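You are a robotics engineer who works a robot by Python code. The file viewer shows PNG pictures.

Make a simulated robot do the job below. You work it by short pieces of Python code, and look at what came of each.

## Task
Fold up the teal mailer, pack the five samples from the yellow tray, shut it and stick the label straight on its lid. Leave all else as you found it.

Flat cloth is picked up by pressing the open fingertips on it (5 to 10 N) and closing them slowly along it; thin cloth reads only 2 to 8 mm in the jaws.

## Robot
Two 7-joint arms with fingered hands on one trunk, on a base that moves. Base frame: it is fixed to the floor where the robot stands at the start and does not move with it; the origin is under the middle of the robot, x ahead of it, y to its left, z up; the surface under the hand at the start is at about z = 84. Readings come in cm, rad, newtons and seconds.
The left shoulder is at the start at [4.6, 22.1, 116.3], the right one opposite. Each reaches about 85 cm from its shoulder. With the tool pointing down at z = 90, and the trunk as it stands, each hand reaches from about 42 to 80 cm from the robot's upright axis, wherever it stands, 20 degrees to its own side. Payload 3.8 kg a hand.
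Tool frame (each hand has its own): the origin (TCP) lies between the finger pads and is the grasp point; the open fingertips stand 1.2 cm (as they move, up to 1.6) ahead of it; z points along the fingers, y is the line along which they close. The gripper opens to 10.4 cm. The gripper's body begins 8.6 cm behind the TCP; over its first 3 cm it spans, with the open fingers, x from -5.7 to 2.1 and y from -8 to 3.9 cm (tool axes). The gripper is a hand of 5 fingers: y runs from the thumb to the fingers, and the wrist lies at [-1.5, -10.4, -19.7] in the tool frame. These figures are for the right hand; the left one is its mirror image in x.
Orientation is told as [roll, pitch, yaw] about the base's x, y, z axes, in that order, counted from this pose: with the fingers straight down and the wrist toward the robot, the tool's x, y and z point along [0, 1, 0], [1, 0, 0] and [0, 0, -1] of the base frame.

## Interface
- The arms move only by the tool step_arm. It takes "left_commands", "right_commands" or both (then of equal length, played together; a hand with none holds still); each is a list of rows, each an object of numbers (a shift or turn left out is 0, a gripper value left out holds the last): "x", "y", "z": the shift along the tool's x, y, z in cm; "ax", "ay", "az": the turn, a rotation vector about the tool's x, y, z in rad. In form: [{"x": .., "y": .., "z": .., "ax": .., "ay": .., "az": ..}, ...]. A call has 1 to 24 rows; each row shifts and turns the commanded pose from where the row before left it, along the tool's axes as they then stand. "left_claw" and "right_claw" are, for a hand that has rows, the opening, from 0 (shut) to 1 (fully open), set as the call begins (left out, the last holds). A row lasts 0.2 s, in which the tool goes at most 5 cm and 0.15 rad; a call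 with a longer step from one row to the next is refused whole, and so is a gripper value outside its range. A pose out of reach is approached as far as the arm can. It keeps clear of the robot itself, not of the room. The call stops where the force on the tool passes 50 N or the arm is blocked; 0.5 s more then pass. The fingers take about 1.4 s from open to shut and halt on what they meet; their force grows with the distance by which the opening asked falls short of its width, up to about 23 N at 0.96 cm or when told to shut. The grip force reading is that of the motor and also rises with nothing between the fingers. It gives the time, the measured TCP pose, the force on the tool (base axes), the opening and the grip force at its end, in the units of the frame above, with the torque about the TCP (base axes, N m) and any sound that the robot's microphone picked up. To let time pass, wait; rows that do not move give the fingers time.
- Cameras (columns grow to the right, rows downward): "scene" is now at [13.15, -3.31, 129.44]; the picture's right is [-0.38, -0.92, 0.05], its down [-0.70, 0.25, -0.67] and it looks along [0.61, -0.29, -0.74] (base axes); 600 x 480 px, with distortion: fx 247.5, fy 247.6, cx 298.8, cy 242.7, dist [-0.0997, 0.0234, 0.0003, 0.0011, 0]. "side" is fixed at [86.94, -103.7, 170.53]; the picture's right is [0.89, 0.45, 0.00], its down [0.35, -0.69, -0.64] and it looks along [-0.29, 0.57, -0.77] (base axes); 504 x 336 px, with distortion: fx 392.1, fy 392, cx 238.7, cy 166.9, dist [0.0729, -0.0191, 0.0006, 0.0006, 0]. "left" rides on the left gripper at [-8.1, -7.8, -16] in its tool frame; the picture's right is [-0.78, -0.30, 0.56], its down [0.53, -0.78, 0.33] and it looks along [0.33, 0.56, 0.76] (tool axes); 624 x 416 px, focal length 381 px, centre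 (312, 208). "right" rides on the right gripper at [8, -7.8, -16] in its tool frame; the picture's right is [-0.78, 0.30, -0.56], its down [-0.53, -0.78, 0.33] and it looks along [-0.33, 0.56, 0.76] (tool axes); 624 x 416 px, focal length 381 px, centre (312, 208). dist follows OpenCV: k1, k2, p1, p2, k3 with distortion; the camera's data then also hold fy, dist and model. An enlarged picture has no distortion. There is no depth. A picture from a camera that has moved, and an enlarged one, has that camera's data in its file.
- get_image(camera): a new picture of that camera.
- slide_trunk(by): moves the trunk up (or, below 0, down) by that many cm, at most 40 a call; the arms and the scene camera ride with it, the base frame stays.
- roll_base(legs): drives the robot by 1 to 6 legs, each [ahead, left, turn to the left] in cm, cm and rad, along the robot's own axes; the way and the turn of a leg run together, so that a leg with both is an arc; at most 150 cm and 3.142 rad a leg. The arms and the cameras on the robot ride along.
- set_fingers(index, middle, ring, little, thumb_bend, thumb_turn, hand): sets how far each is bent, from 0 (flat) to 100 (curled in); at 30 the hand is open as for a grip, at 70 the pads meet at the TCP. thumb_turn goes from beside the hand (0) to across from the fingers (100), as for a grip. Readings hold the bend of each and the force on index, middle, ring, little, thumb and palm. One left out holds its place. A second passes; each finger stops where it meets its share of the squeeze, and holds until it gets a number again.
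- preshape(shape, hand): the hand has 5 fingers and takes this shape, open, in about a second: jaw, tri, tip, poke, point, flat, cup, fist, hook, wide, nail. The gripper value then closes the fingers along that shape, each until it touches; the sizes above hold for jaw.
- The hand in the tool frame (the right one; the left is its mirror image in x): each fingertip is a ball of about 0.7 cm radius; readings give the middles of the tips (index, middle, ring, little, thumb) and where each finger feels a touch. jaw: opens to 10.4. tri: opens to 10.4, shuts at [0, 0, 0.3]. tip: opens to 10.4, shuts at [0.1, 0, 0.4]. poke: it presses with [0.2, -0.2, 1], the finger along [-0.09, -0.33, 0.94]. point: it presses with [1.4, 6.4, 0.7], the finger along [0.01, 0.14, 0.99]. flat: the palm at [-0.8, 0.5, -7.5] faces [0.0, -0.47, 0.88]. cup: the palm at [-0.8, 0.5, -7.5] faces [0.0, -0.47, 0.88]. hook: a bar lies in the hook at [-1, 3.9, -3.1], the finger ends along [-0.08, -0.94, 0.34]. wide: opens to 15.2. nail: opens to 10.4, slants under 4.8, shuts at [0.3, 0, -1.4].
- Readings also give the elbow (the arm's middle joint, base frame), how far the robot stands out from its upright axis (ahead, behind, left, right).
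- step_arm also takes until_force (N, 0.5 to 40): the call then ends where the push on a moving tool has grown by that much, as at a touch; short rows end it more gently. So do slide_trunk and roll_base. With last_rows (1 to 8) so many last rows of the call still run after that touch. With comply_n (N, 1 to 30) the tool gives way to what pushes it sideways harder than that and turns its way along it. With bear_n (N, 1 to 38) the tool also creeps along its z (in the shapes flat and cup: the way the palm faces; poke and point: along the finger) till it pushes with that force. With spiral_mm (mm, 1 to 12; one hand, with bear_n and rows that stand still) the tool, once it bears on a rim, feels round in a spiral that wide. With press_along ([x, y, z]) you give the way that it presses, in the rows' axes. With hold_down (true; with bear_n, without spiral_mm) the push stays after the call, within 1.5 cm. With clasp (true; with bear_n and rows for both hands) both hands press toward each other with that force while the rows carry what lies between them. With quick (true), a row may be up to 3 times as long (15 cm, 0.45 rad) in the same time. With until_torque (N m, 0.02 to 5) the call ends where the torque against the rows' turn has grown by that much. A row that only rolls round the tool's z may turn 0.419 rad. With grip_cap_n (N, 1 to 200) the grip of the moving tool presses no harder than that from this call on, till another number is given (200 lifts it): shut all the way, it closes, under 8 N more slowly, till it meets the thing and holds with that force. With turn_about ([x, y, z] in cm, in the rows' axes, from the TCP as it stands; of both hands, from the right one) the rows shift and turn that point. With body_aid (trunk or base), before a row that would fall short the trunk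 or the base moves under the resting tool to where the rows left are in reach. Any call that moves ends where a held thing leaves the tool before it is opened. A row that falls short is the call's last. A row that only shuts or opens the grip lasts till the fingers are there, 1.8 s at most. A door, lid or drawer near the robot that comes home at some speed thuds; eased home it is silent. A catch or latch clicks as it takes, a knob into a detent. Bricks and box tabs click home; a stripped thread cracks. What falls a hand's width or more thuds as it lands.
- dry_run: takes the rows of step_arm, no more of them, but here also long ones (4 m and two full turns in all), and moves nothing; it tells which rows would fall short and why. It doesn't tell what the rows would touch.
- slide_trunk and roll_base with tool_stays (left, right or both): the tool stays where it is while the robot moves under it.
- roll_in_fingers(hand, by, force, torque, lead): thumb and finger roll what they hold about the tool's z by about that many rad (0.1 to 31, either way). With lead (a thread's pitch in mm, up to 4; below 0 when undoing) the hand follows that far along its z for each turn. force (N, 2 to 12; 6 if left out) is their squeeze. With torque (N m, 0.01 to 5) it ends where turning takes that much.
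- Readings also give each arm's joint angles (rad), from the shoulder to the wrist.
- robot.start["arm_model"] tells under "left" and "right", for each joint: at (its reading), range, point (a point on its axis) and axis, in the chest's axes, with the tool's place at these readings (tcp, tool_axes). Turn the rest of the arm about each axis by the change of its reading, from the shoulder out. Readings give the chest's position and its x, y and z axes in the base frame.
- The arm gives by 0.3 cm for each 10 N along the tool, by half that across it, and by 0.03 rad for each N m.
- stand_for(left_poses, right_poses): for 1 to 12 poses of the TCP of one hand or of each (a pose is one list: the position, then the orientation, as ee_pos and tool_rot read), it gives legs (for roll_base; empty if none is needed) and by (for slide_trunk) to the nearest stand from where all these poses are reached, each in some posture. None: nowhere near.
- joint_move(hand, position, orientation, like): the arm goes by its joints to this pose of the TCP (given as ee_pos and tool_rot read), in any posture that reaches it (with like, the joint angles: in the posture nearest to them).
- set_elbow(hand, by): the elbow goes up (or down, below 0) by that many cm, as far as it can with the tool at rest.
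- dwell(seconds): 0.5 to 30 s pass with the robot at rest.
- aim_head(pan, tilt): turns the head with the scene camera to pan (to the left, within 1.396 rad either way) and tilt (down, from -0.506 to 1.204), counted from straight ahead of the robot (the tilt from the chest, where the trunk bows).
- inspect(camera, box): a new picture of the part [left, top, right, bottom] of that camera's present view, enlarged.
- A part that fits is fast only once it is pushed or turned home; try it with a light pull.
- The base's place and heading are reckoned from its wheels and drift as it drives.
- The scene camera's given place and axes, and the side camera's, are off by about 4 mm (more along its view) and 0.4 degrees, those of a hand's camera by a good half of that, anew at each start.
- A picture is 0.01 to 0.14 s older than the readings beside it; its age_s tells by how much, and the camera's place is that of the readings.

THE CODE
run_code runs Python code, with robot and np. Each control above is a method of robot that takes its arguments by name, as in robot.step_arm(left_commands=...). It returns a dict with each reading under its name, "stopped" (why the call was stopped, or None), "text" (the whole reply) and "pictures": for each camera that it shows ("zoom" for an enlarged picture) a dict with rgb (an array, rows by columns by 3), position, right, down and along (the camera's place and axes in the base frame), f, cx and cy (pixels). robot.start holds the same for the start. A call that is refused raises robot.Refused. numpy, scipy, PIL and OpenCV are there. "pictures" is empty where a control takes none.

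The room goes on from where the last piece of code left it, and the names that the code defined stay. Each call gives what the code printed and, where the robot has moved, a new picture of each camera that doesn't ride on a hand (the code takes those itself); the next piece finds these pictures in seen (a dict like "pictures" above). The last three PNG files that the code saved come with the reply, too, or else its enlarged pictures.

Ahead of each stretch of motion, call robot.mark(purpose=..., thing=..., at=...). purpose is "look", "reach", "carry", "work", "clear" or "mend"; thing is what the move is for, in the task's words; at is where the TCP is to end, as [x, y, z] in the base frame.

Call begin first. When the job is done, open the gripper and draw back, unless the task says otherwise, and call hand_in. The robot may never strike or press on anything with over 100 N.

Request:
begin()

```text
The code runs in /workdir/runs/start0.
clock: 0.0
left_ee_pos: [48.21, 3.3, 98.75]
left_tool_rot: [-0.001, 0.0, 0.001]
left_force: [0.5, 0.3, -0.7]
left_moment: [-0.03, 0.01, 0.02]
left_gripper_width: 10.38
left_grasp_force: 0.0
left_shape: jaw
left_bend: [30.0, 30.0, 30.0, 30.0, 30.0, 97.0]
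left_finger forces: [0.0, 0.0, 0.1, 0.0, 0.0, 0.0]
left_fingertips: [[-0.62, 5.78, 0.31], [1.05, 5.88, 0.42], [2.84, 6.02, 0.06], [4.32, 5.69, -1.9], [0.02, -5.91, 0.17]]
left_joint angles: [0.726, 0.007, -0.546, 2.044, -0.019, -2.004, 0.538]
left_elbow: [23.48, 20.94, 93.26]
right_ee_pos: [39.36, -38.8, 105.1]
right_tool_rot: [0.002, 0.0, 0.0]
right_force: [0.4, -0.6, 0.1]
right_moment: [0.01, -0.01, -0.01]
right_gripper_width: 10.36
right_grasp_force: 0.1
right_shape: jaw
right_bend: [30.0, 30.0, 30.0, 30.0, 30.0, 97.0]
right_finger forces: [0.0, 0.0, 0.0, 0.1, 0.0, 0.0]
right_fingertips: [[0.57, 5.83, 0.29], [-1.17, 5.86, 0.38], [-2.83, 5.85, 0.07], [-4.36, 5.61, -1.97], [-0.04, -6.01, 0.22]]
right_joint angles: [0.824, 2.161, -0.634, 2.281, 1.754, -0.792, 0.422]
right_elbow: [-2.76, -47.22, 128.99]
trunk travel left (down, up): [-24.0, 21.7]
robot x, y, heading: [-0.02, 0.23, 0.0]
stands out: [55.9, 31.6, 30.0, 54.7]
chest position: [0.61, 0.04, 116.69]
chest axes: [[0.9922, 0.0, -0.1243], [0.0, 1.0, 0.0001], [0.1243, -0.0001, 0.9922]]
head pan, tilt: [-0.398, 0.717]
at 0 s; pictures: scene, side
```

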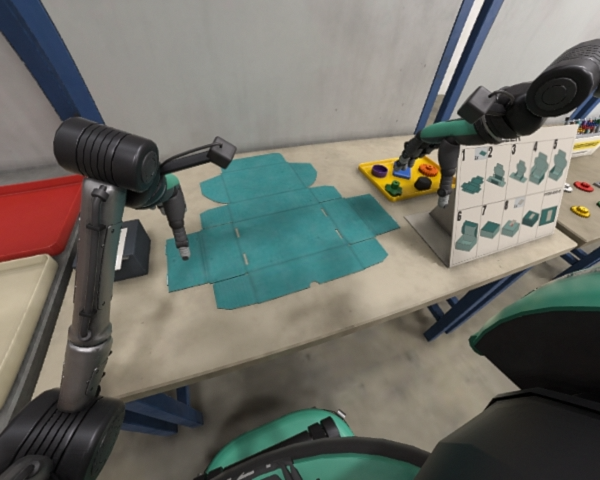

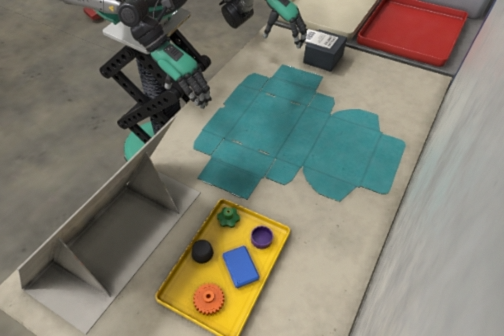

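```python
import numpy as np, cv2
from PIL import Image
print(robot.start.keys())
for k,v in robot.start['pictures'].items():
    print(k,{a:(b if a!='rgb' else b.shape) for a,b in v.items()})
print(robot.start['arm_model'])
r=robot.inspect(camera='scene',box=[440,115,590,275])
print(r['text'])
Image.fromarray(r['pictures']['zoom']['rgb']).save('a.png')
r=robot.inspect(camera='scene',box=[150,130,420,330])
Image.fromarray(r['pictures']['zoom']['rgb']).save('b.png')
r=robot.inspect(camera='side',box=[180,50,420,220])
Image.fromarray(r['pictures']['zoom']['rgb']).save('c.png')
print({a:(b if a!='rgb' else b.shape) for a,b in r['pictures']['zoom'].items()})
```

```text
dict_keys(['stopped', 'text', 'clock', 'left_ee_pos', 'left_tool_rot', 'left_force', 'left_moment', 'left_gripper_width', 'left_grasp_force', 'left_shape', 'left_bend', 'left_finger forces', 'left_fingertips', 'left_joint angles', 'left_elbow', 'right_ee_pos', 'right_tool_rot', 'right_force', 'right_moment', 'right_gripper_width', 'right_grasp_force', 'right_shape', 'right_bend', 'right_finger forces', 'right_fingertips', 'right_joint angles', 'right_elbow', 'trunk travel left (down, up)', 'robot x, y, heading', 'stands out', 'chest position', 'chest axes', 'head pan, tilt', 'pictures', 'arm_model'])
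scene {'position': array([ 13.15,  -3.31, 129.44]), 'right': array([-0.384 , -0.9221,  0.048 ]), 'down': array([-0.6955,  0.2546, -0.672 ]), 'along': array([ 0.6074, -0.2914, -0.739 ]), 'f': 247.5, 'cx': 298.8, 'cy': 242.7, 'fy': 247.6, 'dist': array([-0.0997,  0.0234,  0.0003,  0.0011,  0.    ]), 'model': 'radial', 'age_s': 0.105, 'rgb': (480, 600, 3)}
right {'position': array([ 31.5 , -30.77, 121.02]), 'right': array([ 0.2961, -0.7759,  0.557 ]), 'down': array([-0.7768, -0.535 , -0.3322]), 'along': array([ 0.5558, -0.3343, -0.7612]), 'f': 380.8, 'cx': 312.0, 'cy': 208.0, 'age_s': 0.087, 'rgb': (416, 624, 3)}
left {'position': array([ 40.54,  -4.76, 114.75]), 'right': array([-0.2965, -0.7757, -0.5572]), 'down': array([-0.7768,  0.5353, -0.3319]), 'along': array([ 0.5556,  0.3345, -0.7612]), 'f': 380.8, 'cx': 312.0, 'cy': 208.0, 'age_s': 0.091, 'rgb': (416, 624, 3)}
side {'position': array([  86.94, -103.7 ,  170.53]), 'right': array([0.8925, 0.451 , 0.    ]), 'down': array([ 0.3472, -0.6871, -0.6383]), 'along': array([-0.2878,  0.5697, -0.7698]), 'f': 392.1, 'cx': 238.7, 'cy': 166.9, 'fy': 392.0, 'dist': array([ 0.0729, -0.0191,  0.0006,  0.0006,  0.    ]), 'model': 'radial', 'age_s': 0.094, 'rgb': (336, 504, 3)}
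{'left': {'at': [0.72623, 0.00663, -0.54594, 2.04413, -0.01902, -2.00364, 0.53809], 'range': [[-1.15192, 2.96706], [-0.40143, 2.56563], [-2.56563, 2.56563], [0.03491, 2.51327], [-2.86234, 2.86234], [-2.00713, 2.00713], [-3.00197, 3.00197]], 'point': [[3.98, 15.22, 0.02], [3.98, 22.12, 0.02], [9.8, 22.18, -6.53], [25.27, 20.78, -20.14], [30.69, 15.21, -12.49], [36.67, 4.84, 6.33], [40.5, 4.84, 2.38]], 'axis': [[0.0, -1.0, 0.0001], [0.7476, 0.0001, 0.6642], [-0.6642, -0.0066, 0.7476], [-0.3844, -0.8546, -0.3491], [-0.2679, 0.4651, -0.8437], [-0.3675, -0.8589, -0.3568], [-0.6961, -0.0003, 0.7179]], 'slides': [False, False, False, False, False, False, False], 'tcp': [49.48, 3.35, -11.95], 'tool_axes': [[-0.0004, 1.0, 0.0], [0.9923, 0.0004, 0.1239], [0.1239, 0.0001, -0.9923]]}, 'right': {'at': [0.82397, 2.16124, -0.6339, 2.28115, 1.75318, -0.79238, 0.42254], 'range': [[-1.15192, 2.96706], [-0.40143, 2.56563], [-2.56563, 2.56563], [0.03491, 2.51327], [-2.86234, 2.86234], [-2.00713, 2.00713], [-3.00197, 3.00197]], 'point': [[3.98, -15.2, 0.03], [3.98, -22.1, 0.03], [0.4, -29.38, 3.34], [-5.27, -47.33, 11.83], [5.59, -46.77, 12.63], [26.89, -40.26, 11.48], [30.72, -40.26, 7.53]], 'axis': [[0.0, -1.0, 0.0001], [-0.6792, -0.0001, -0.734], [-0.4086, -0.8307, 0.3782], [-0.0889, 0.4486, 0.8893], [0.9551, 0.2918, -0.0516], [0.2941, -0.9121, 0.2855], [0.6964, -0.0001, -0.7176]], 'slides': [False, False, False, False, False, False, False], 'tcp': [39.71, -38.76, -6.79], 'tool_axes': [[0.0002, 1.0, 0.0001], [0.9922, -0.0002, 0.1243], [0.1243, 0.0001, -0.9922]]}}
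2.69 times; it has an f, cx and cy of its own
{'position': array([  86.94, -103.7 ,  170.53]), 'right': array([0.8925, 0.451 , 0.    ]), 'down': array([ 0.3472, -0.6871, -0.6383]), 'along': array([-0.2878,  0.5697, -0.7698]), 'f': 769.6, 'cx': 134.2, 'cy': 227.8, 'age_s': 0.094, 'rgb': (332, 504, 3)}
at 0 s; pictures: a.png, b.png, c.png
```

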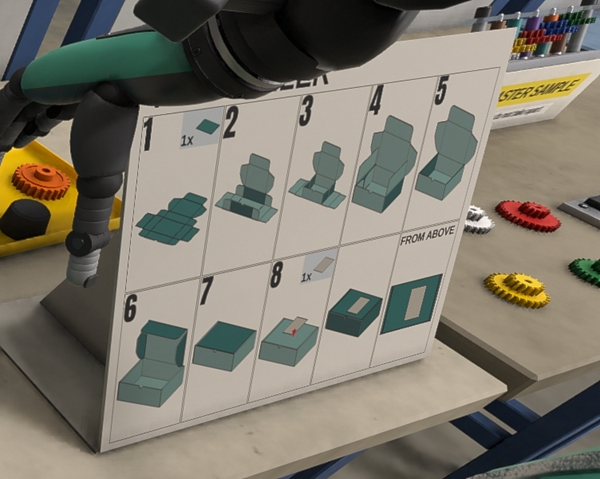

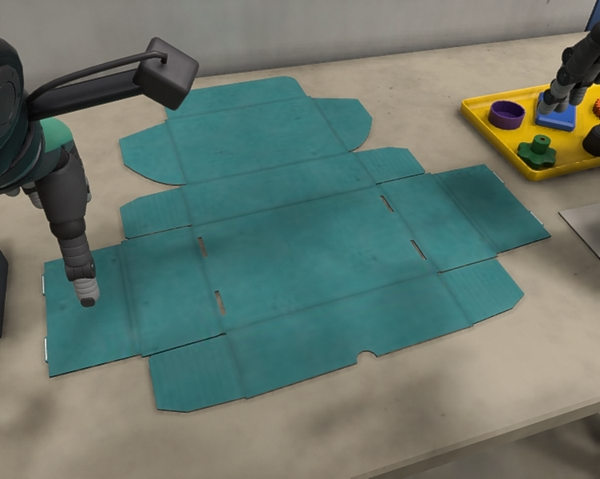

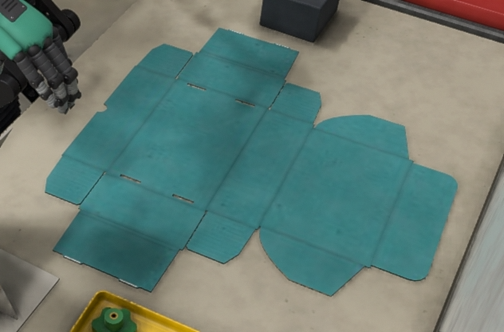

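```python
def Z(cam,box,name):
    r=robot.inspect(camera=cam,box=box)
    p=r['pictures']['zoom']
    Image.fromarray(p['rgb']).save(name)
    return p
def up(p,s,name):
    im=Image.fromarray(p['rgb']); im=im.resize((int(im.width*s),int(im.height*s)),Image.LANCZOS); im.save(name)
p=Z('scene',[455,140,535,205],'a.png');up(p,1.6,'a.png')
p=Z('scene',[505,135,585,200],'b.png');up(p,1.6,'b.png')
p=Z('scene',[450,195,565,270],'c.png');up(p,1.8,'c.png')
```

```text
at 0 s; pictures: a.png, b.png, c.png
```

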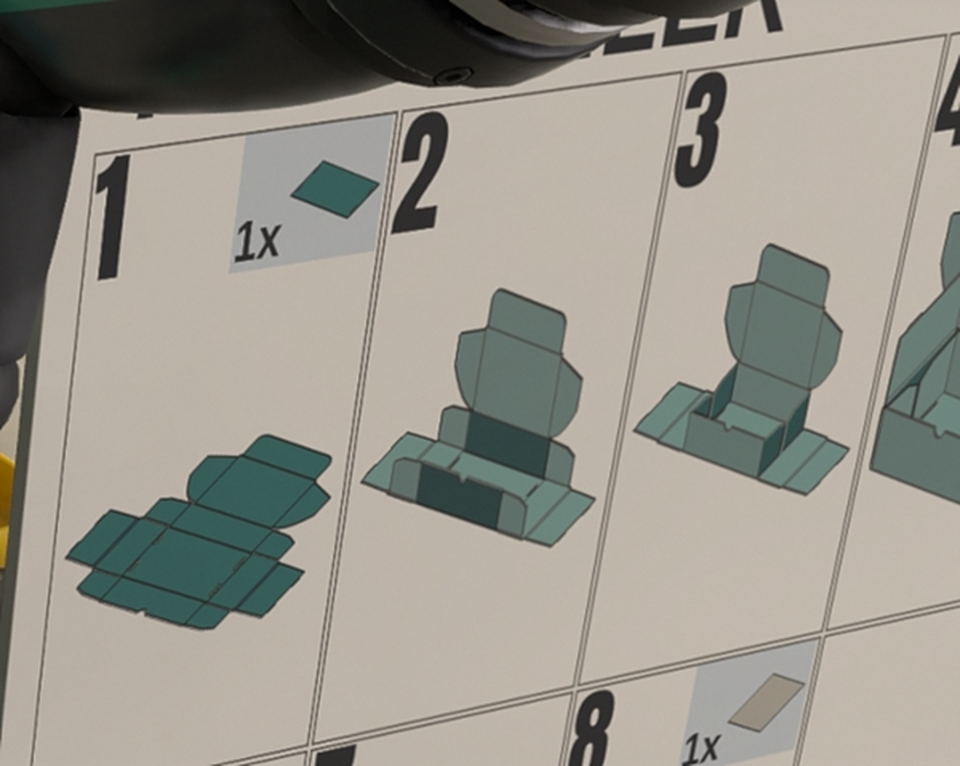

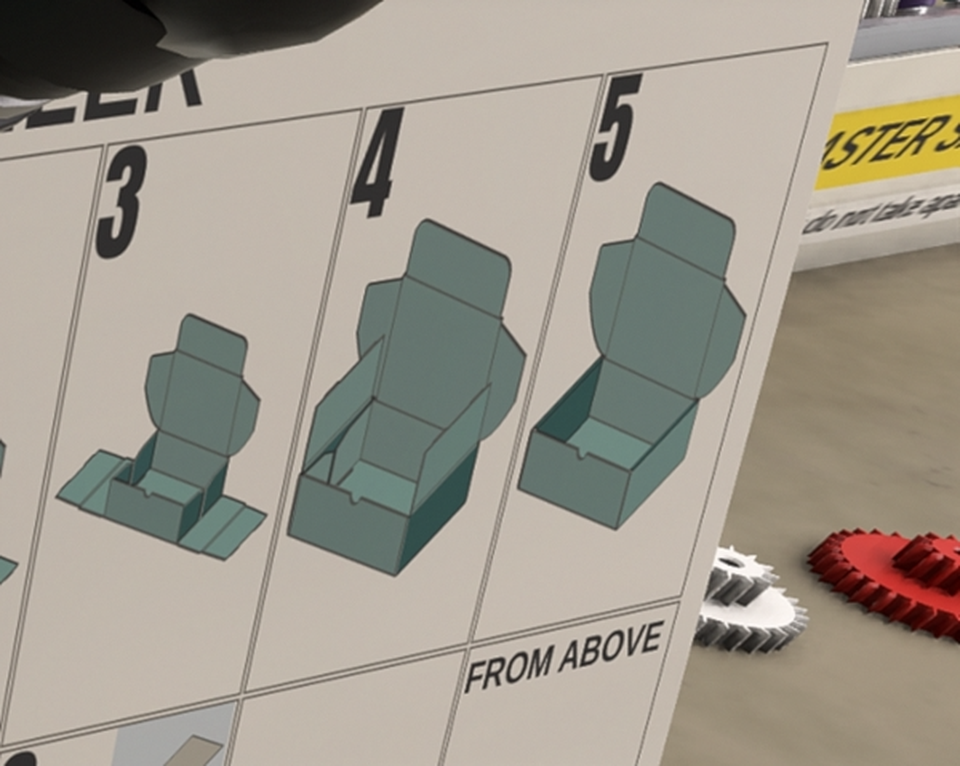

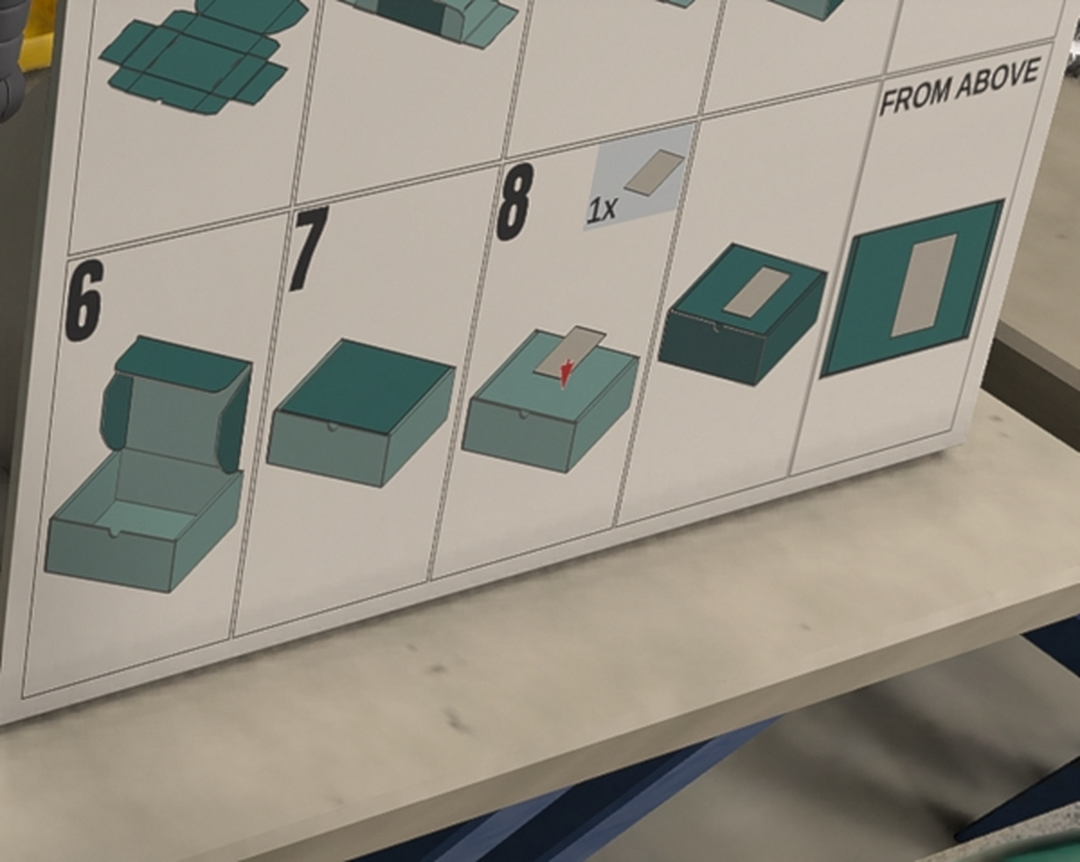

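```python
def proj(p,P):
    P=np.asarray(P,float); d=P-p['position']
    x=d@p['right']; y=d@p['down']; z=d@p['along']
    x=x/z;y=y/z
    if 'dist' in p and p['dist'] is not None:
        k1,k2,p1,p2,k3=p['dist']; r2=x*x+y*y
        g=1+k1*r2+k2*r2**2+k3*r2**3
        x,y=x*g+2*p1*x*y+p2*(r2+2*x*x), y*g+p1*(r2+2*y*y)+2*p2*x*y
    return np.stack([p['f']*x+p['cx'],p.get('fy',p['f'])*y+p['cy']],-1)
def ray(p,uv):
    u,v=uv
    x=(u-p['cx'])/p['f']; y=(v-p['cy'])/p.get('fy',p['f'])
    if 'dist' in p and p['dist'] is not None:
        q=cv2.undistortPoints(np.array([[[x,y]]],float),np.eye(3),np.array(p['dist'],float))[0,0]; x,y=q
    d=x*p['right']+y*p['down']+p['along']
    return d/np.linalg.norm(d)
def onz(p,uv,z):
    d=ray(p,uv); return p['position']+d*(z-p['position'][2])/d[2]
def tri(*obs):
    A=np.zeros((3,3));b=np.zeros(3)
    for p,uv in obs:
        d=ray(p,uv);M=np.eye(3)-np.outer(d,d);A+=M;b+=M@p['position']
    X=np.linalg.solve(A,b)
    return X,[float(np.linalg.norm(np.cross(X-p['position'],ray(p,uv)))) for p,uv in obs]
def ortho(p,z,x0,x1,y0,y1,s=12,grid=5):
    # up = +x, left = +y
    xs=np.arange(x1,x0,-1/s); ys=np.arange(y1,y0,-1/s)
    X,Y=np.meshgrid(xs,ys,indexing='ij')
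    P=np.stack([X,Y,np.full_like(X,z)],-1)
    uv=proj(p,P).astype(np.float32)
    im=cv2.remap(p['rgb'],uv[...,0],uv[...,1],cv2.INTER_CUBIC)
    im=np.ascontiguousarray(im)
    if grid:
        for x in range(int(np.ceil(x0/grid))*grid,int(x1)+1,grid):
            r=int(round((x1-x)*s)); cv2.line(im,(0,r),(8,r),(255,255,0),1); cv2.putText(im,str(x),(10,r+4),0,0.4,(255,255,0),1)
            for y in range(int(np.ceil(y0/grid))*grid,int(y1)+1,grid):
                c=int(round((y1-y)*s)); cv2.circle(im,(c,r),1,(255,255,0),-1)
        for y in range(int(np.ceil(y0/grid))*grid,int(y1)+1,grid):
            c=int(round((y1-y)*s)); cv2.putText(im,str(y),(c-10,12),0,0.4,(255,255,0),1)
    return im
L0=robot.get_image(camera='left')['pictures']['left']; R0=robot.get_image(camera='right')['pictures']['right']
Image.fromarray(np.vstack([L0['rgb'],R0['rgb']])).save('a.png')
sc=Z('scene',[150,130,420,330],'tmp.png'); sd=Z('side',[180,50,420,220],'tmp.png')
Image.fromarray(ortho(sc,84,30,90,-45,15,15)).save('b.png')
Image.fromarray(ortho(sd,84,30,90,-45,15,15)).save('c.png')
```

```text
at 0 s; pictures: tmp.png, b.png, c.png
```

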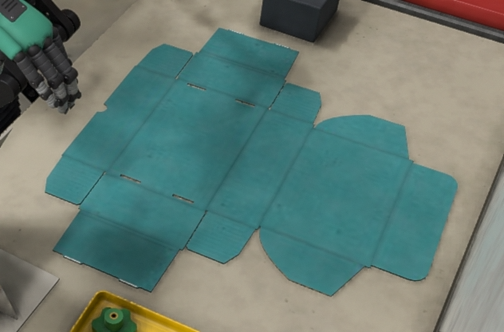

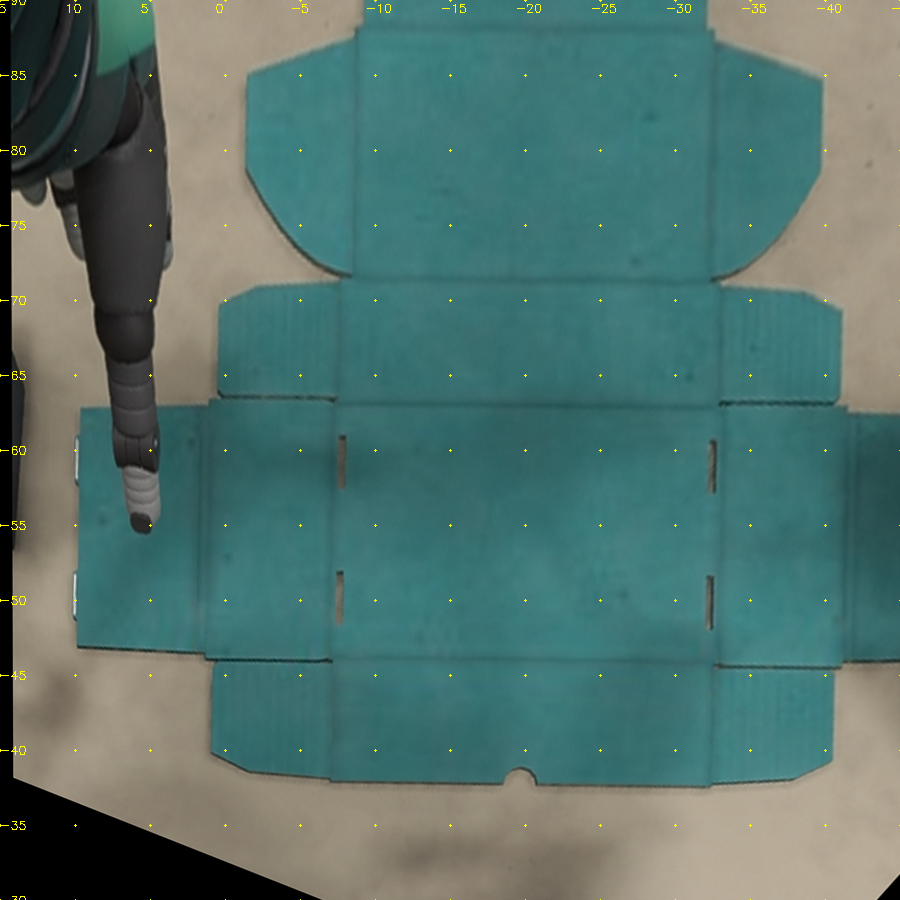

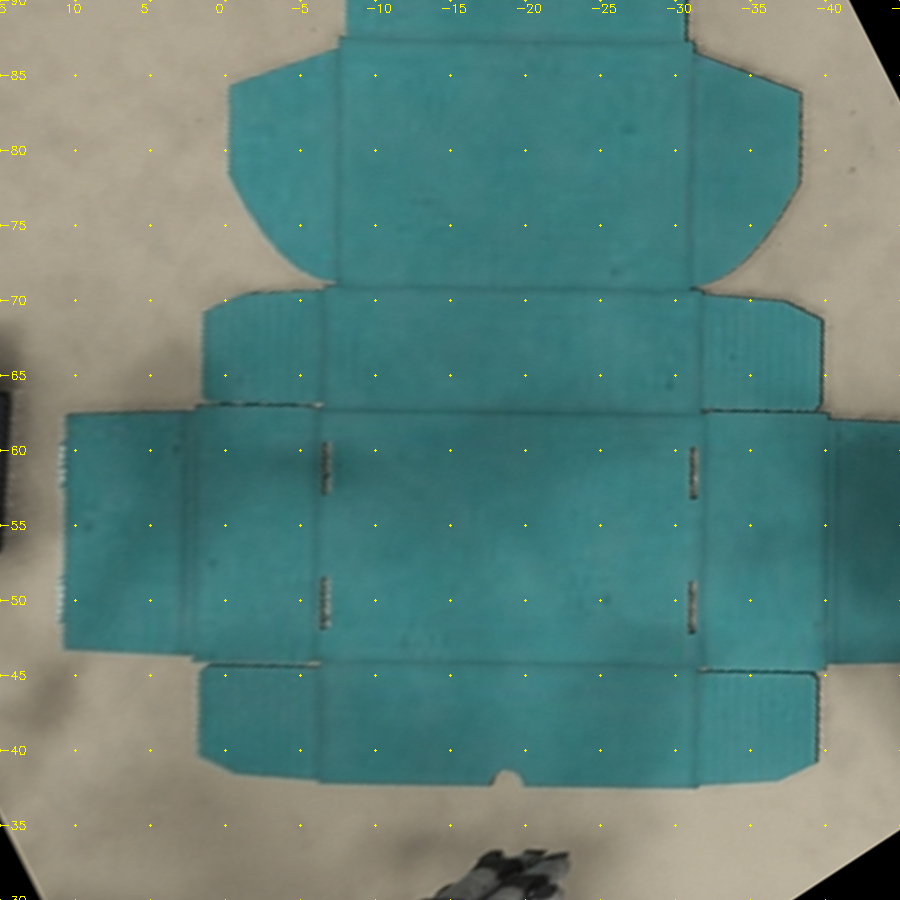

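```python
def Z(cam,box,name=None):
    r=robot.inspect(camera=cam,box=box)
    p=r['pictures']['zoom']
    if name: Image.fromarray(p['rgb']).save(name)
    return p
Image.fromarray(np.vstack([L0['rgb'],R0['rgb']])).resize((936,1248),Image.LANCZOS).save('a.png')
lab_sd=Z('side',[285,15,365,80]); lab_sc=Z('scene',[95,205,175,290])
up(lab_sd,1.8,'b.png'); up(lab_sc,1.5,'c.png')
```

```text
at 0 s; pictures: a.png, b.png, c.png
```

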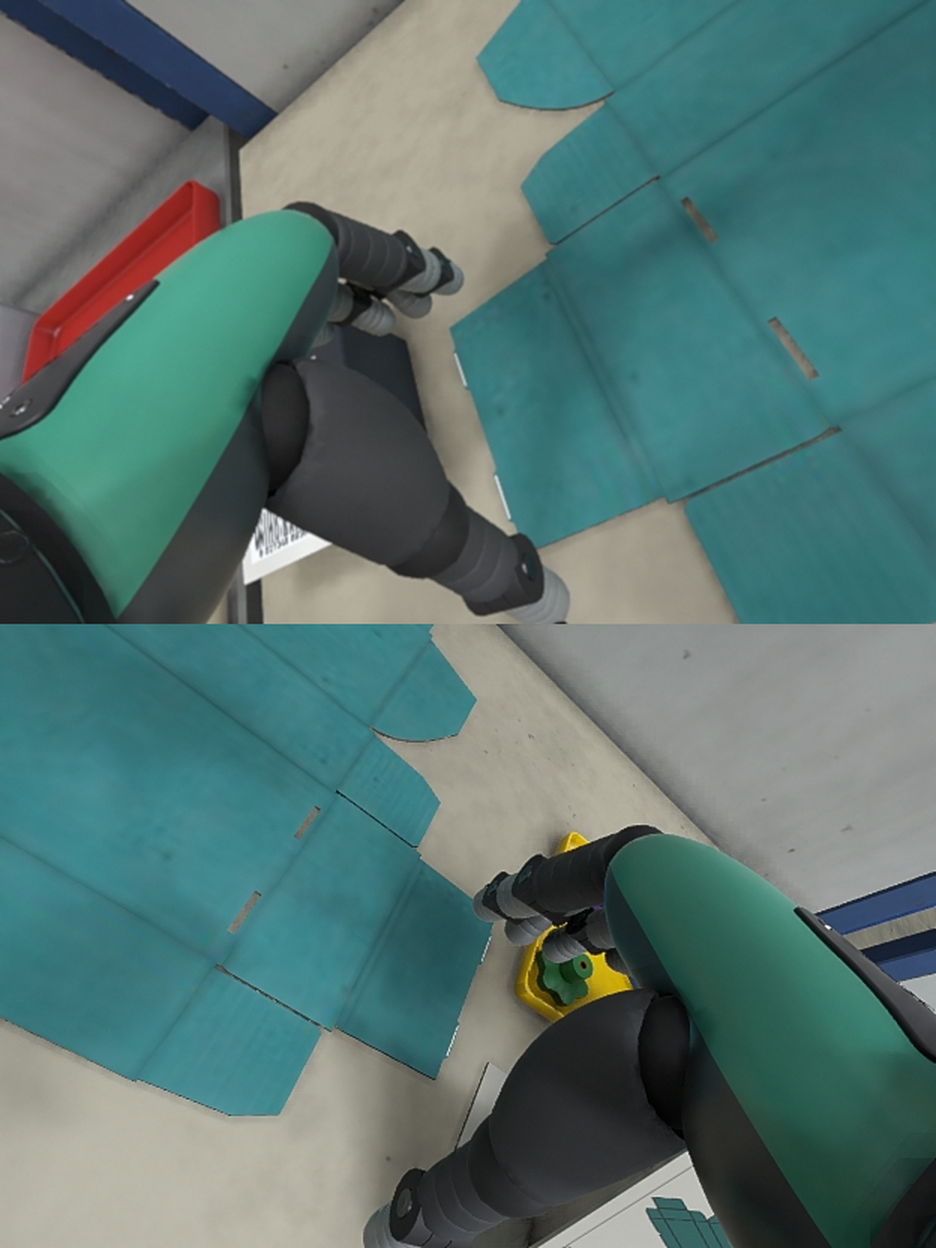

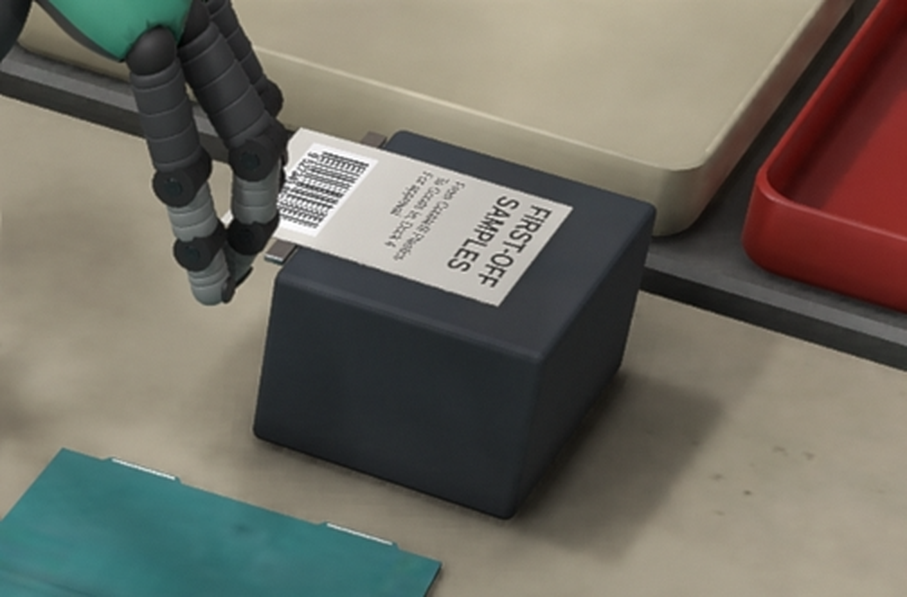

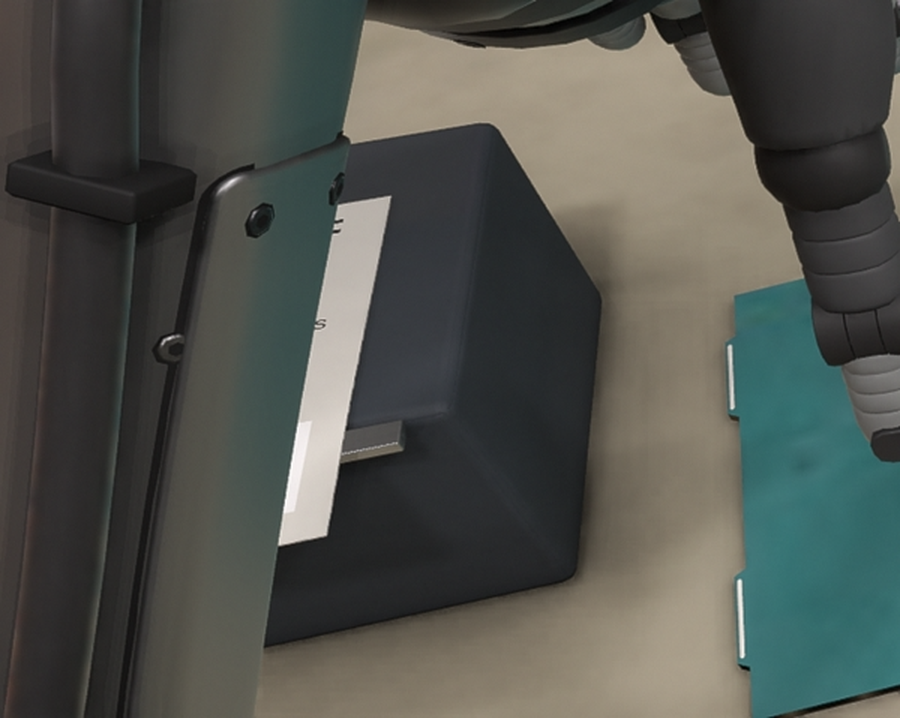

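```python
SZ={'scene':(600,480),'side':(504,336),'left':(624,416),'right':(624,416)}
def mosaic(cam,z,x0,x1,y0,y1,s=20,zoom=3,grid=5):
    base=robot.get_image(camera=cam)['pictures'][cam]
    W,H=SZ[cam]
    xs=np.arange(x1,x0,-1/s); ys=np.arange(y1,y0,-1/s)
    X,Y=np.meshgrid(xs,ys,indexing='ij')
    P=np.stack([X,Y,np.full_like(X,z)],-1)
    uv=proj(base,P)
    front=((P-base['position'])@base['along'])>1
    out=np.zeros(X.shape+(3,),np.uint8)
    w,h=W/zoom,H/zoom
    for u0 in np.arange(0,W,w*0.8):
        for v0 in np.arange(0,H,h*0.8):
            m=front&(uv[...,0]>=u0)&(uv[...,0]<min(W,u0+w*0.8))&(uv[...,1]>=v0)&(uv[...,1]<min(H,v0+h*0.8))
            if not m.any(): continue
            a=min(max(0,u0-0.1*w),W-w); b=min(max(0,v0-0.1*h),H-h)
            p=Z(cam,[int(a),int(b),int(a+w),int(b+h)])
            q=proj(p,P).astype(np.float32)
            im=cv2.remap(p['rgb'],q[...,0],q[...,1],cv2.INTER_CUBIC)
            out[m]=im[m]
    if grid: out=drawgrid(out,x0,x1,y0,y1,s,grid)
    return out
def drawgrid(im,x0,x1,y0,y1,s,grid):
    im=np.ascontiguousarray(im)
    for x in range(int(np.ceil(x0/grid))*grid,int(x1)+1,grid):
        r=int(round((x1-x)*s)); cv2.putText(im,str(x),(2,r+4),0,0.4,(255,255,0),1)
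        for y in range(int(np.ceil(y0/grid))*grid,int(y1)+1,grid):
            c=int(round((y1-y)*s)); cv2.circle(im,(c,r),1,(255,255,0),-1)
    for y in range(int(np.ceil(y0/grid))*grid,int(y1)+1,grid):
        c=int(round((y1-y)*s)); cv2.putText(im,str(y),(c-10,12),0,0.4,(255,255,0),1)
    return im
m1=mosaic('scene',84,20,110,-95,35,10,zoom=3); Image.fromarray(m1).save('a.png')
m2=mosaic('side',84,20,110,-95,35,10,zoom=3); Image.fromarray(m2).save('b.png')
```

```text
at 0 s; pictures: a.png, b.png
```

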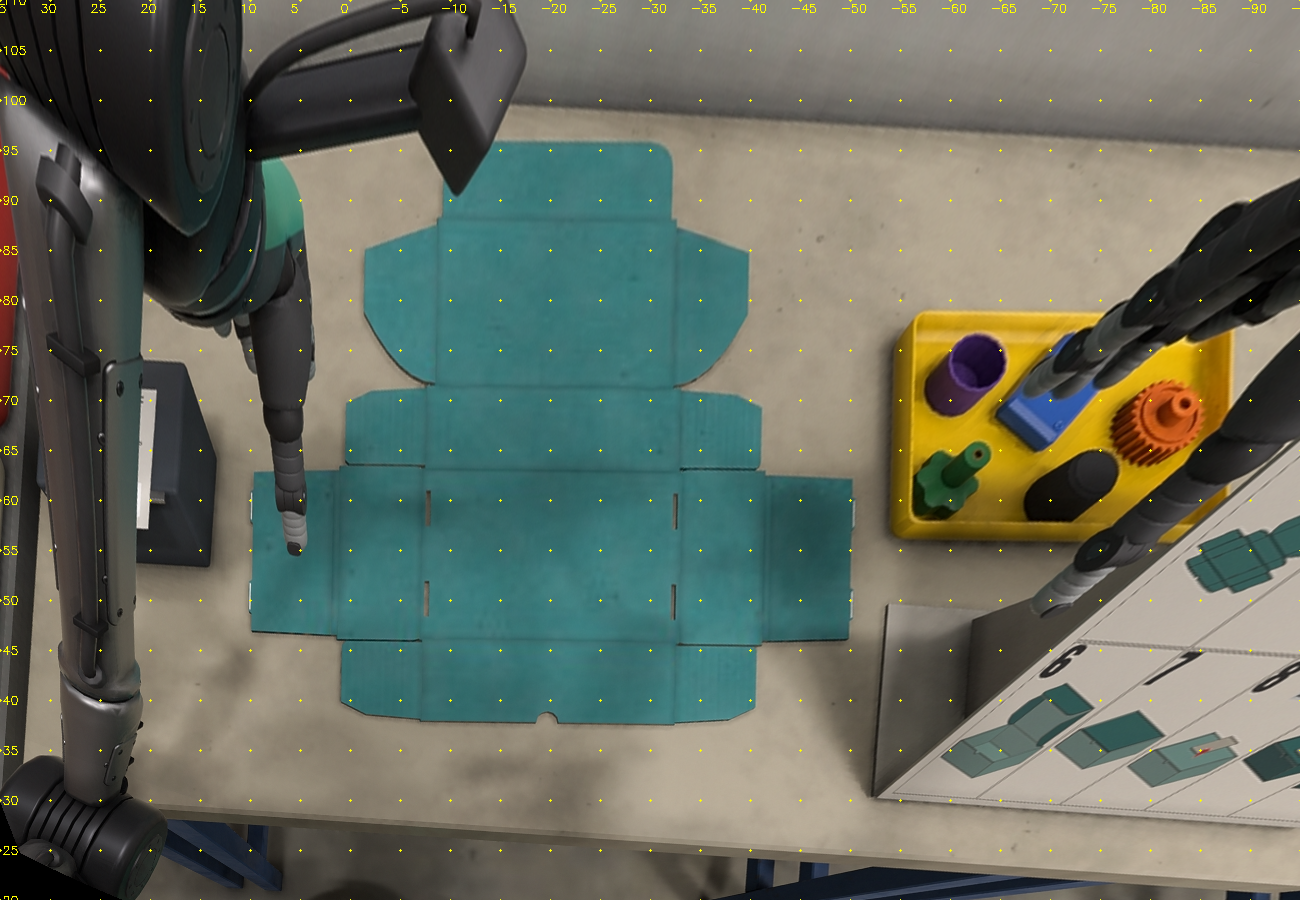

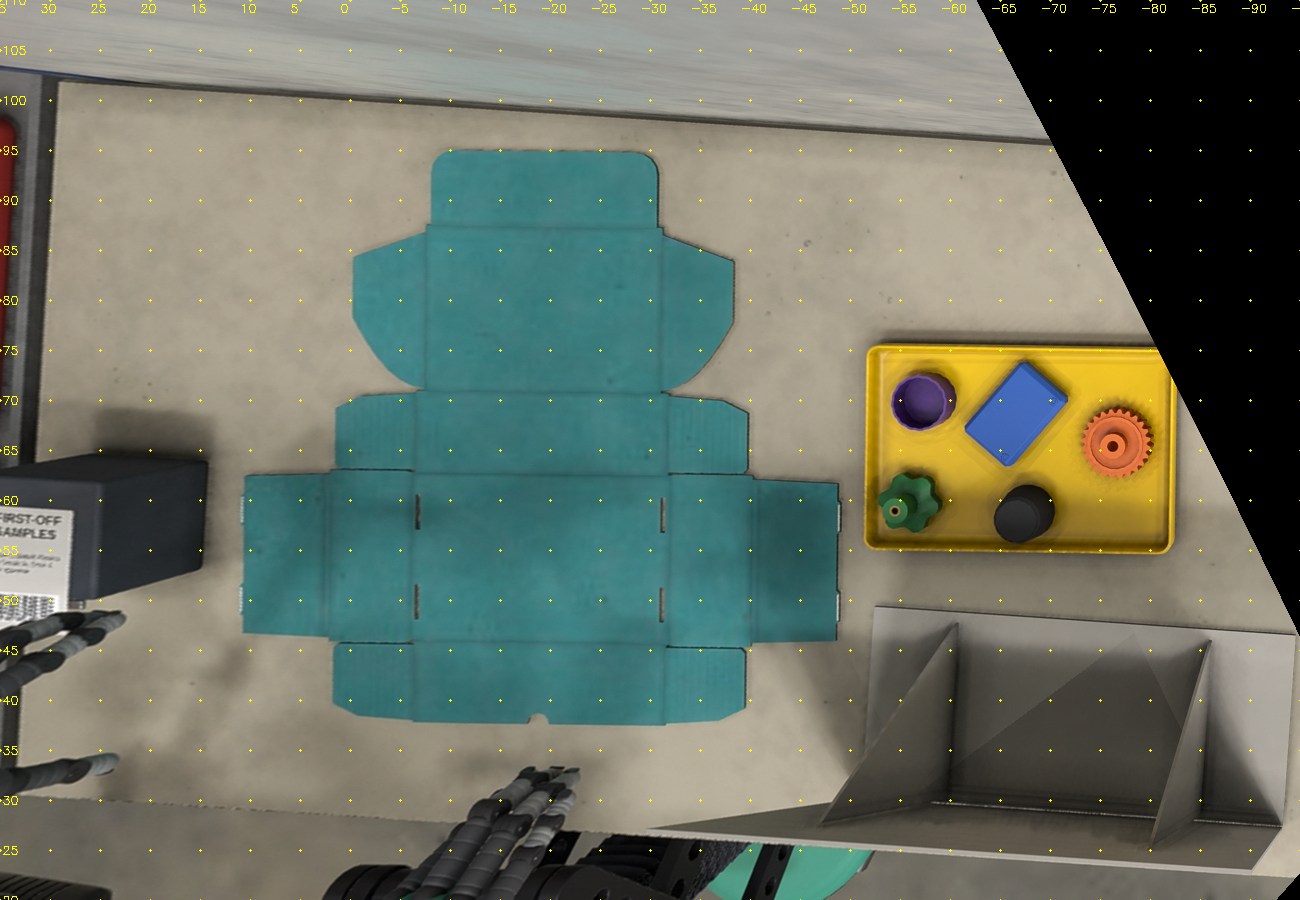

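```python
X0,X1,Y0,Y1,S=34,98,-53,14,20
M={c:mosaic(c,84.3,X0,X1,Y0,Y1,S,zoom=4 if c in('scene','side') else 2.5,grid=0) for c in SZ}
cams0={c:robot.get_image(camera=c)['pictures'][c] for c in SZ}
for n,c in zip('abc',['left','right','scene']):
    Image.fromarray(drawgrid(M[c].copy(),X0,X1,Y0,Y1,S,5)).save(n+'.png')
```

```text
at 0 s; pictures: a.png, b.png, c.png
```

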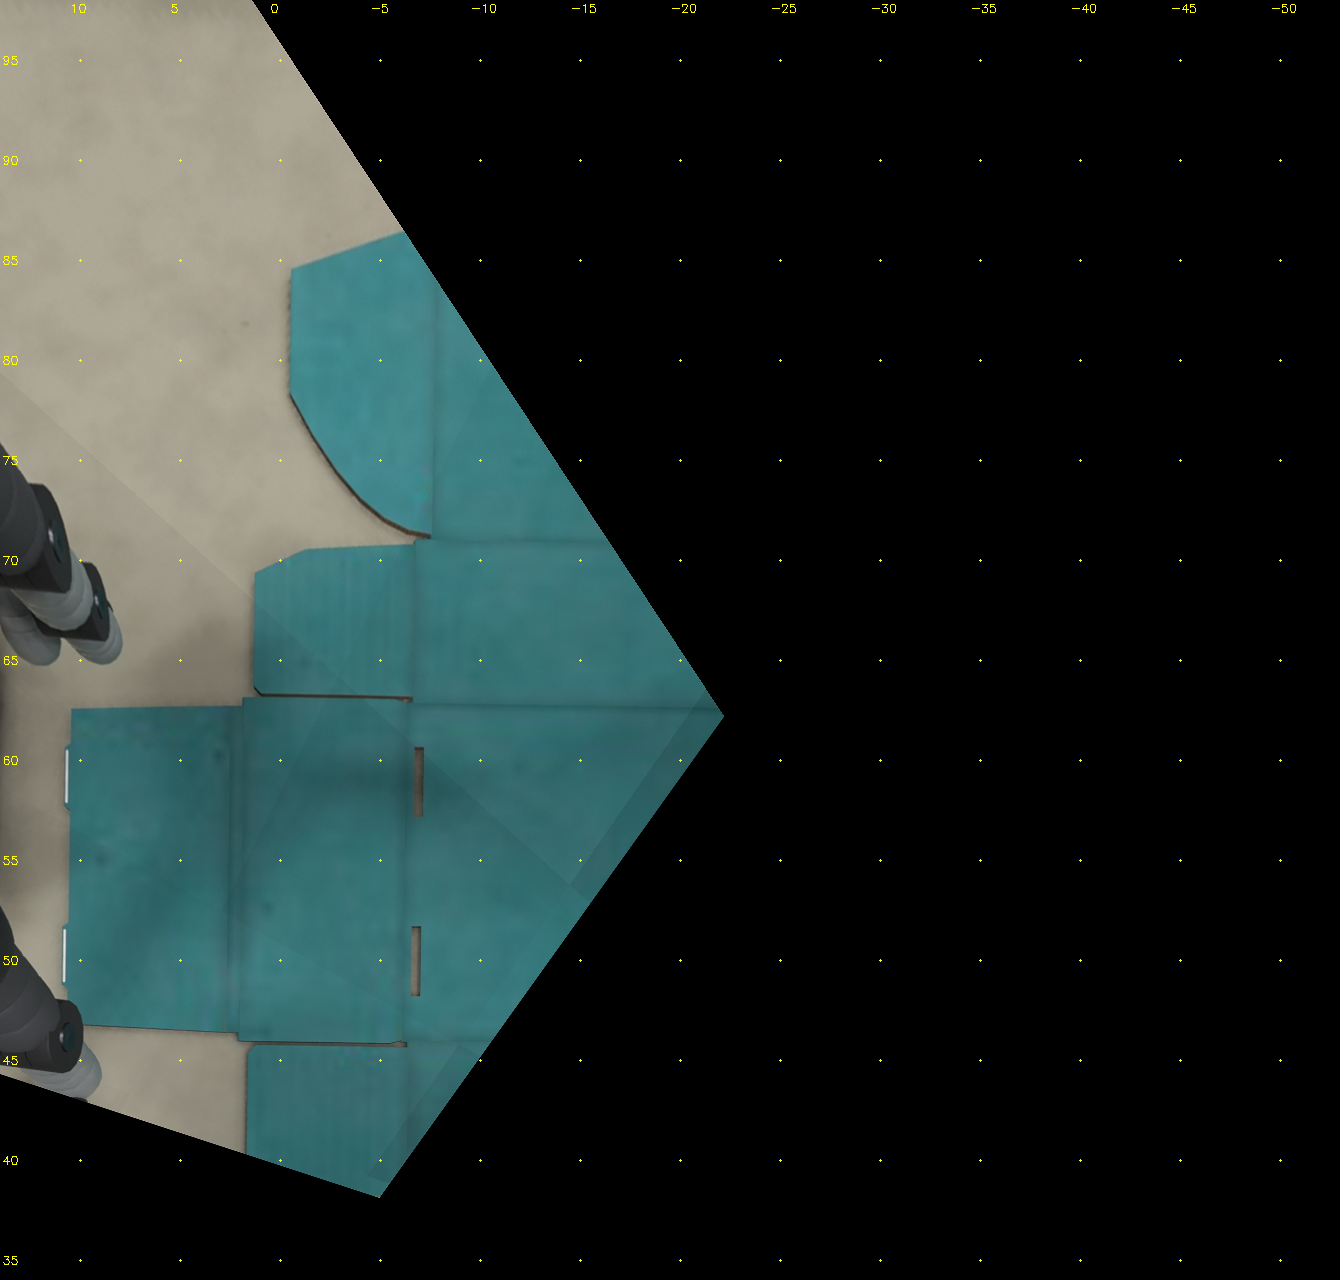

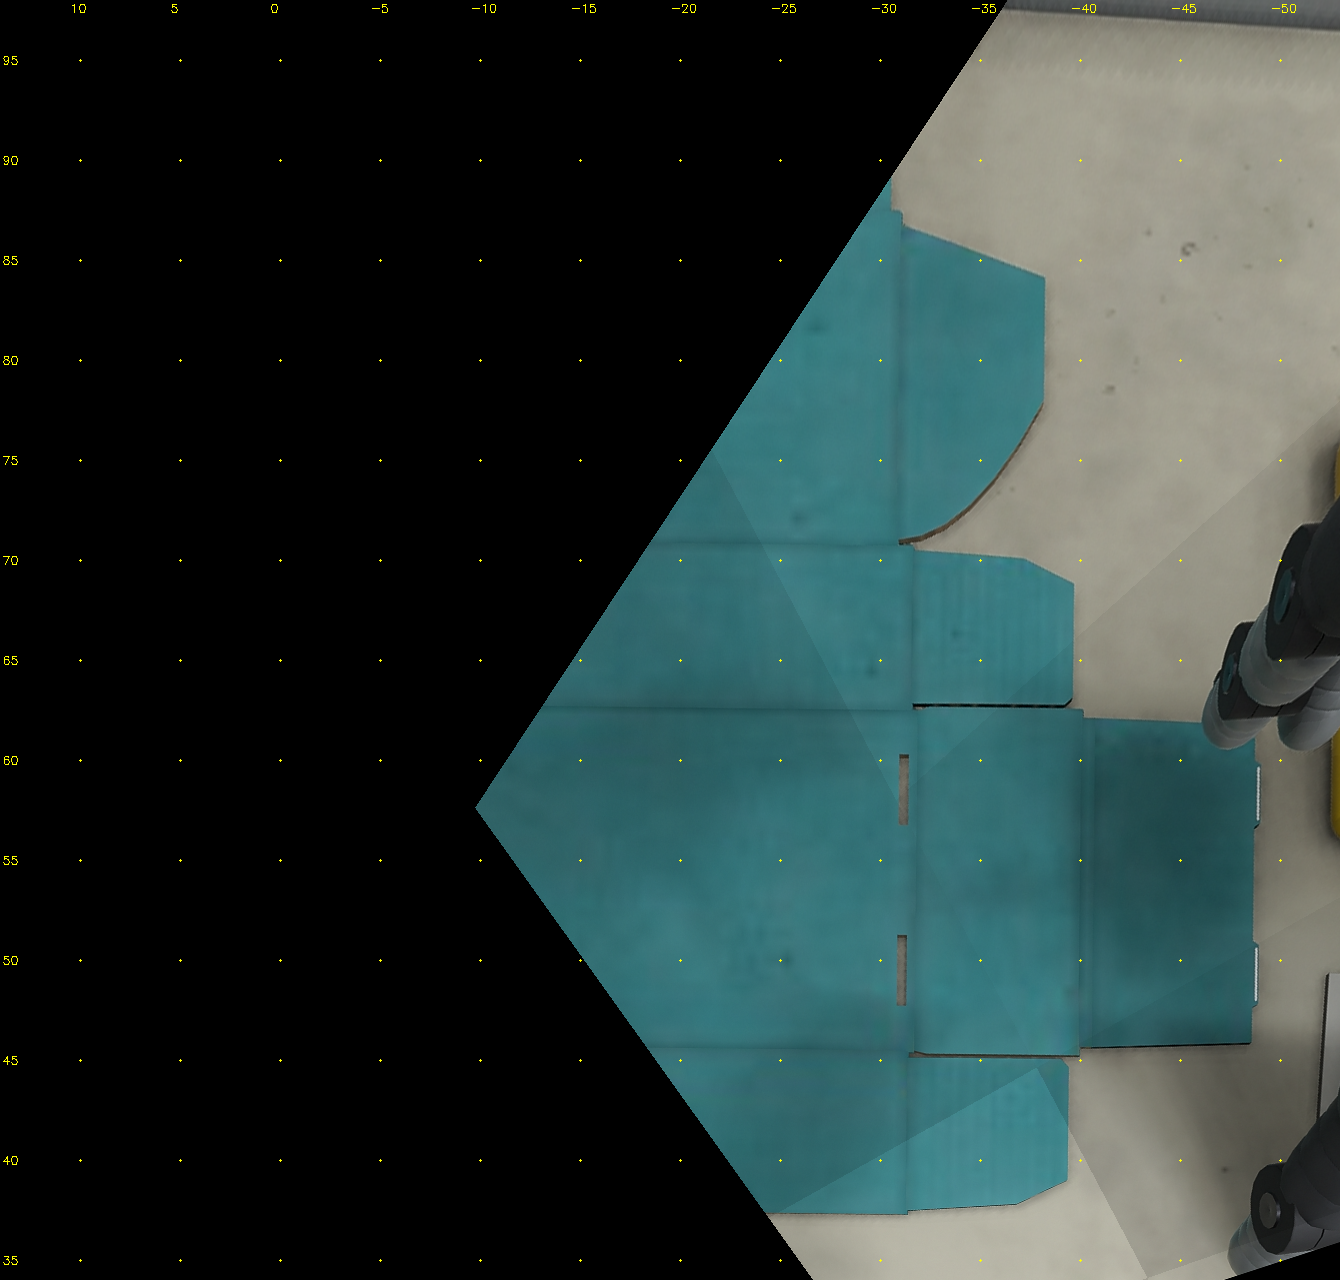

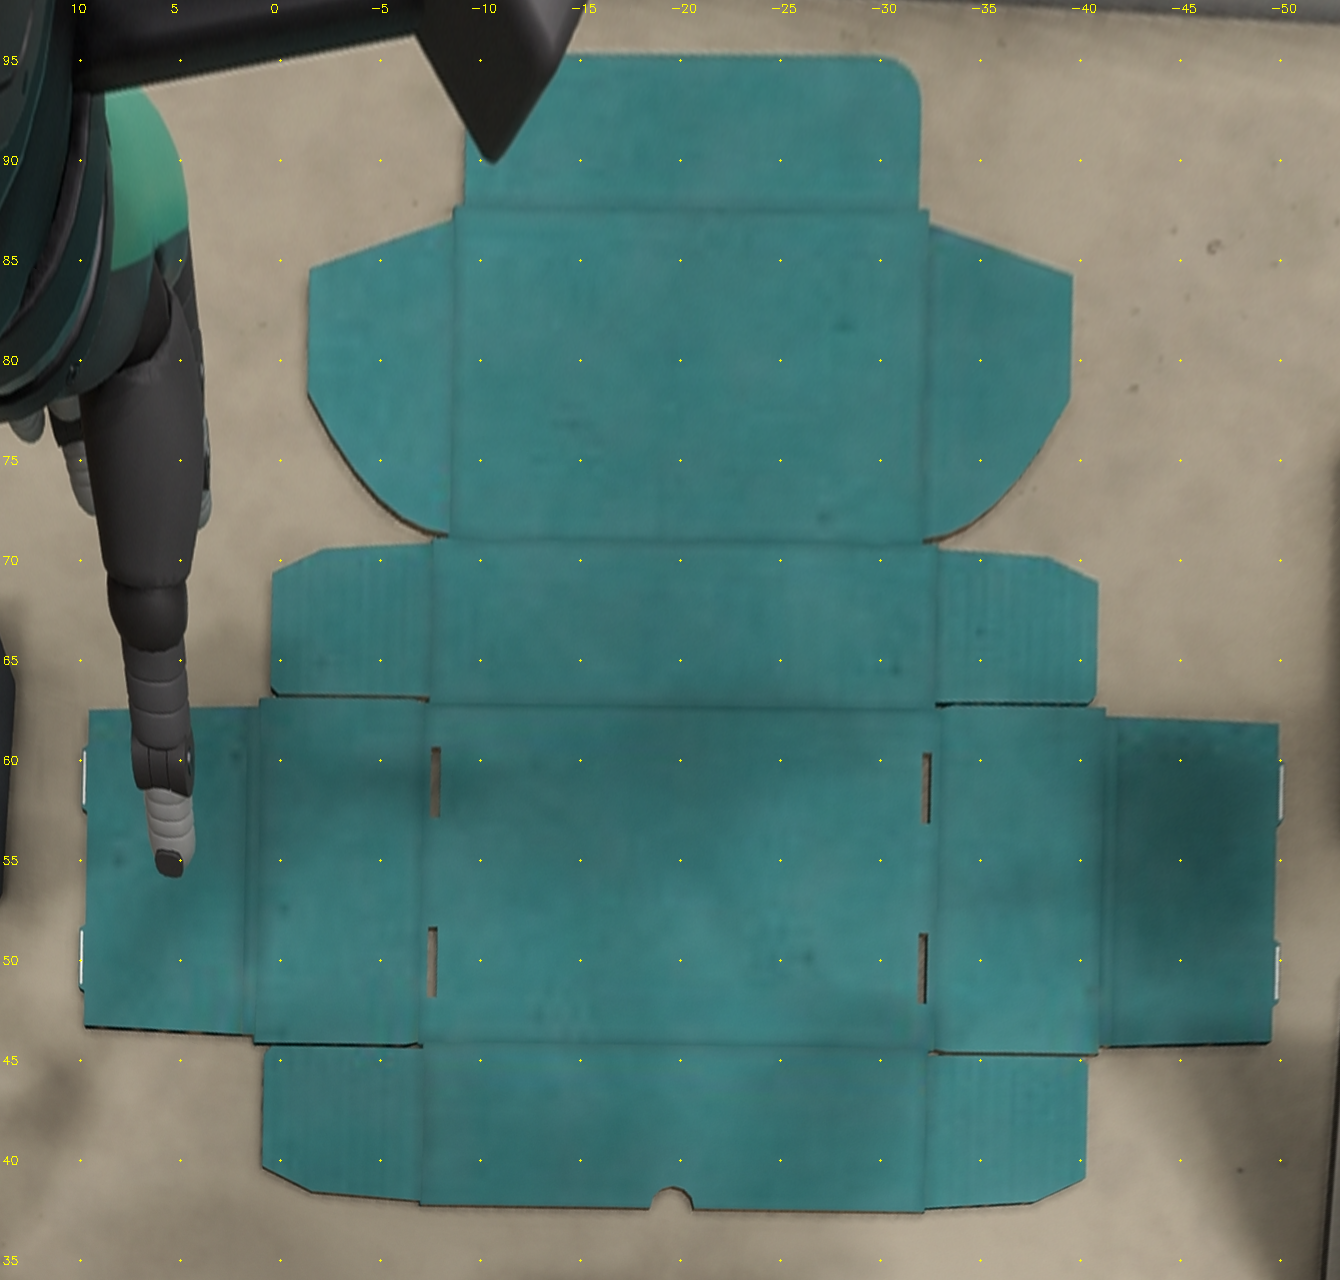

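```python
Image.fromarray(drawgrid(M['side'].copy(),X0,X1,Y0,Y1,S,5)).save('a.png')
p=Z('right',[40,270,200,376]);up(p,1.5,'b.png')
p=Z('scene',[205,265,305,320]);up(p,1.6,'c.png')
```

```text
at 0 s; pictures: a.png, b.png, c.png
```

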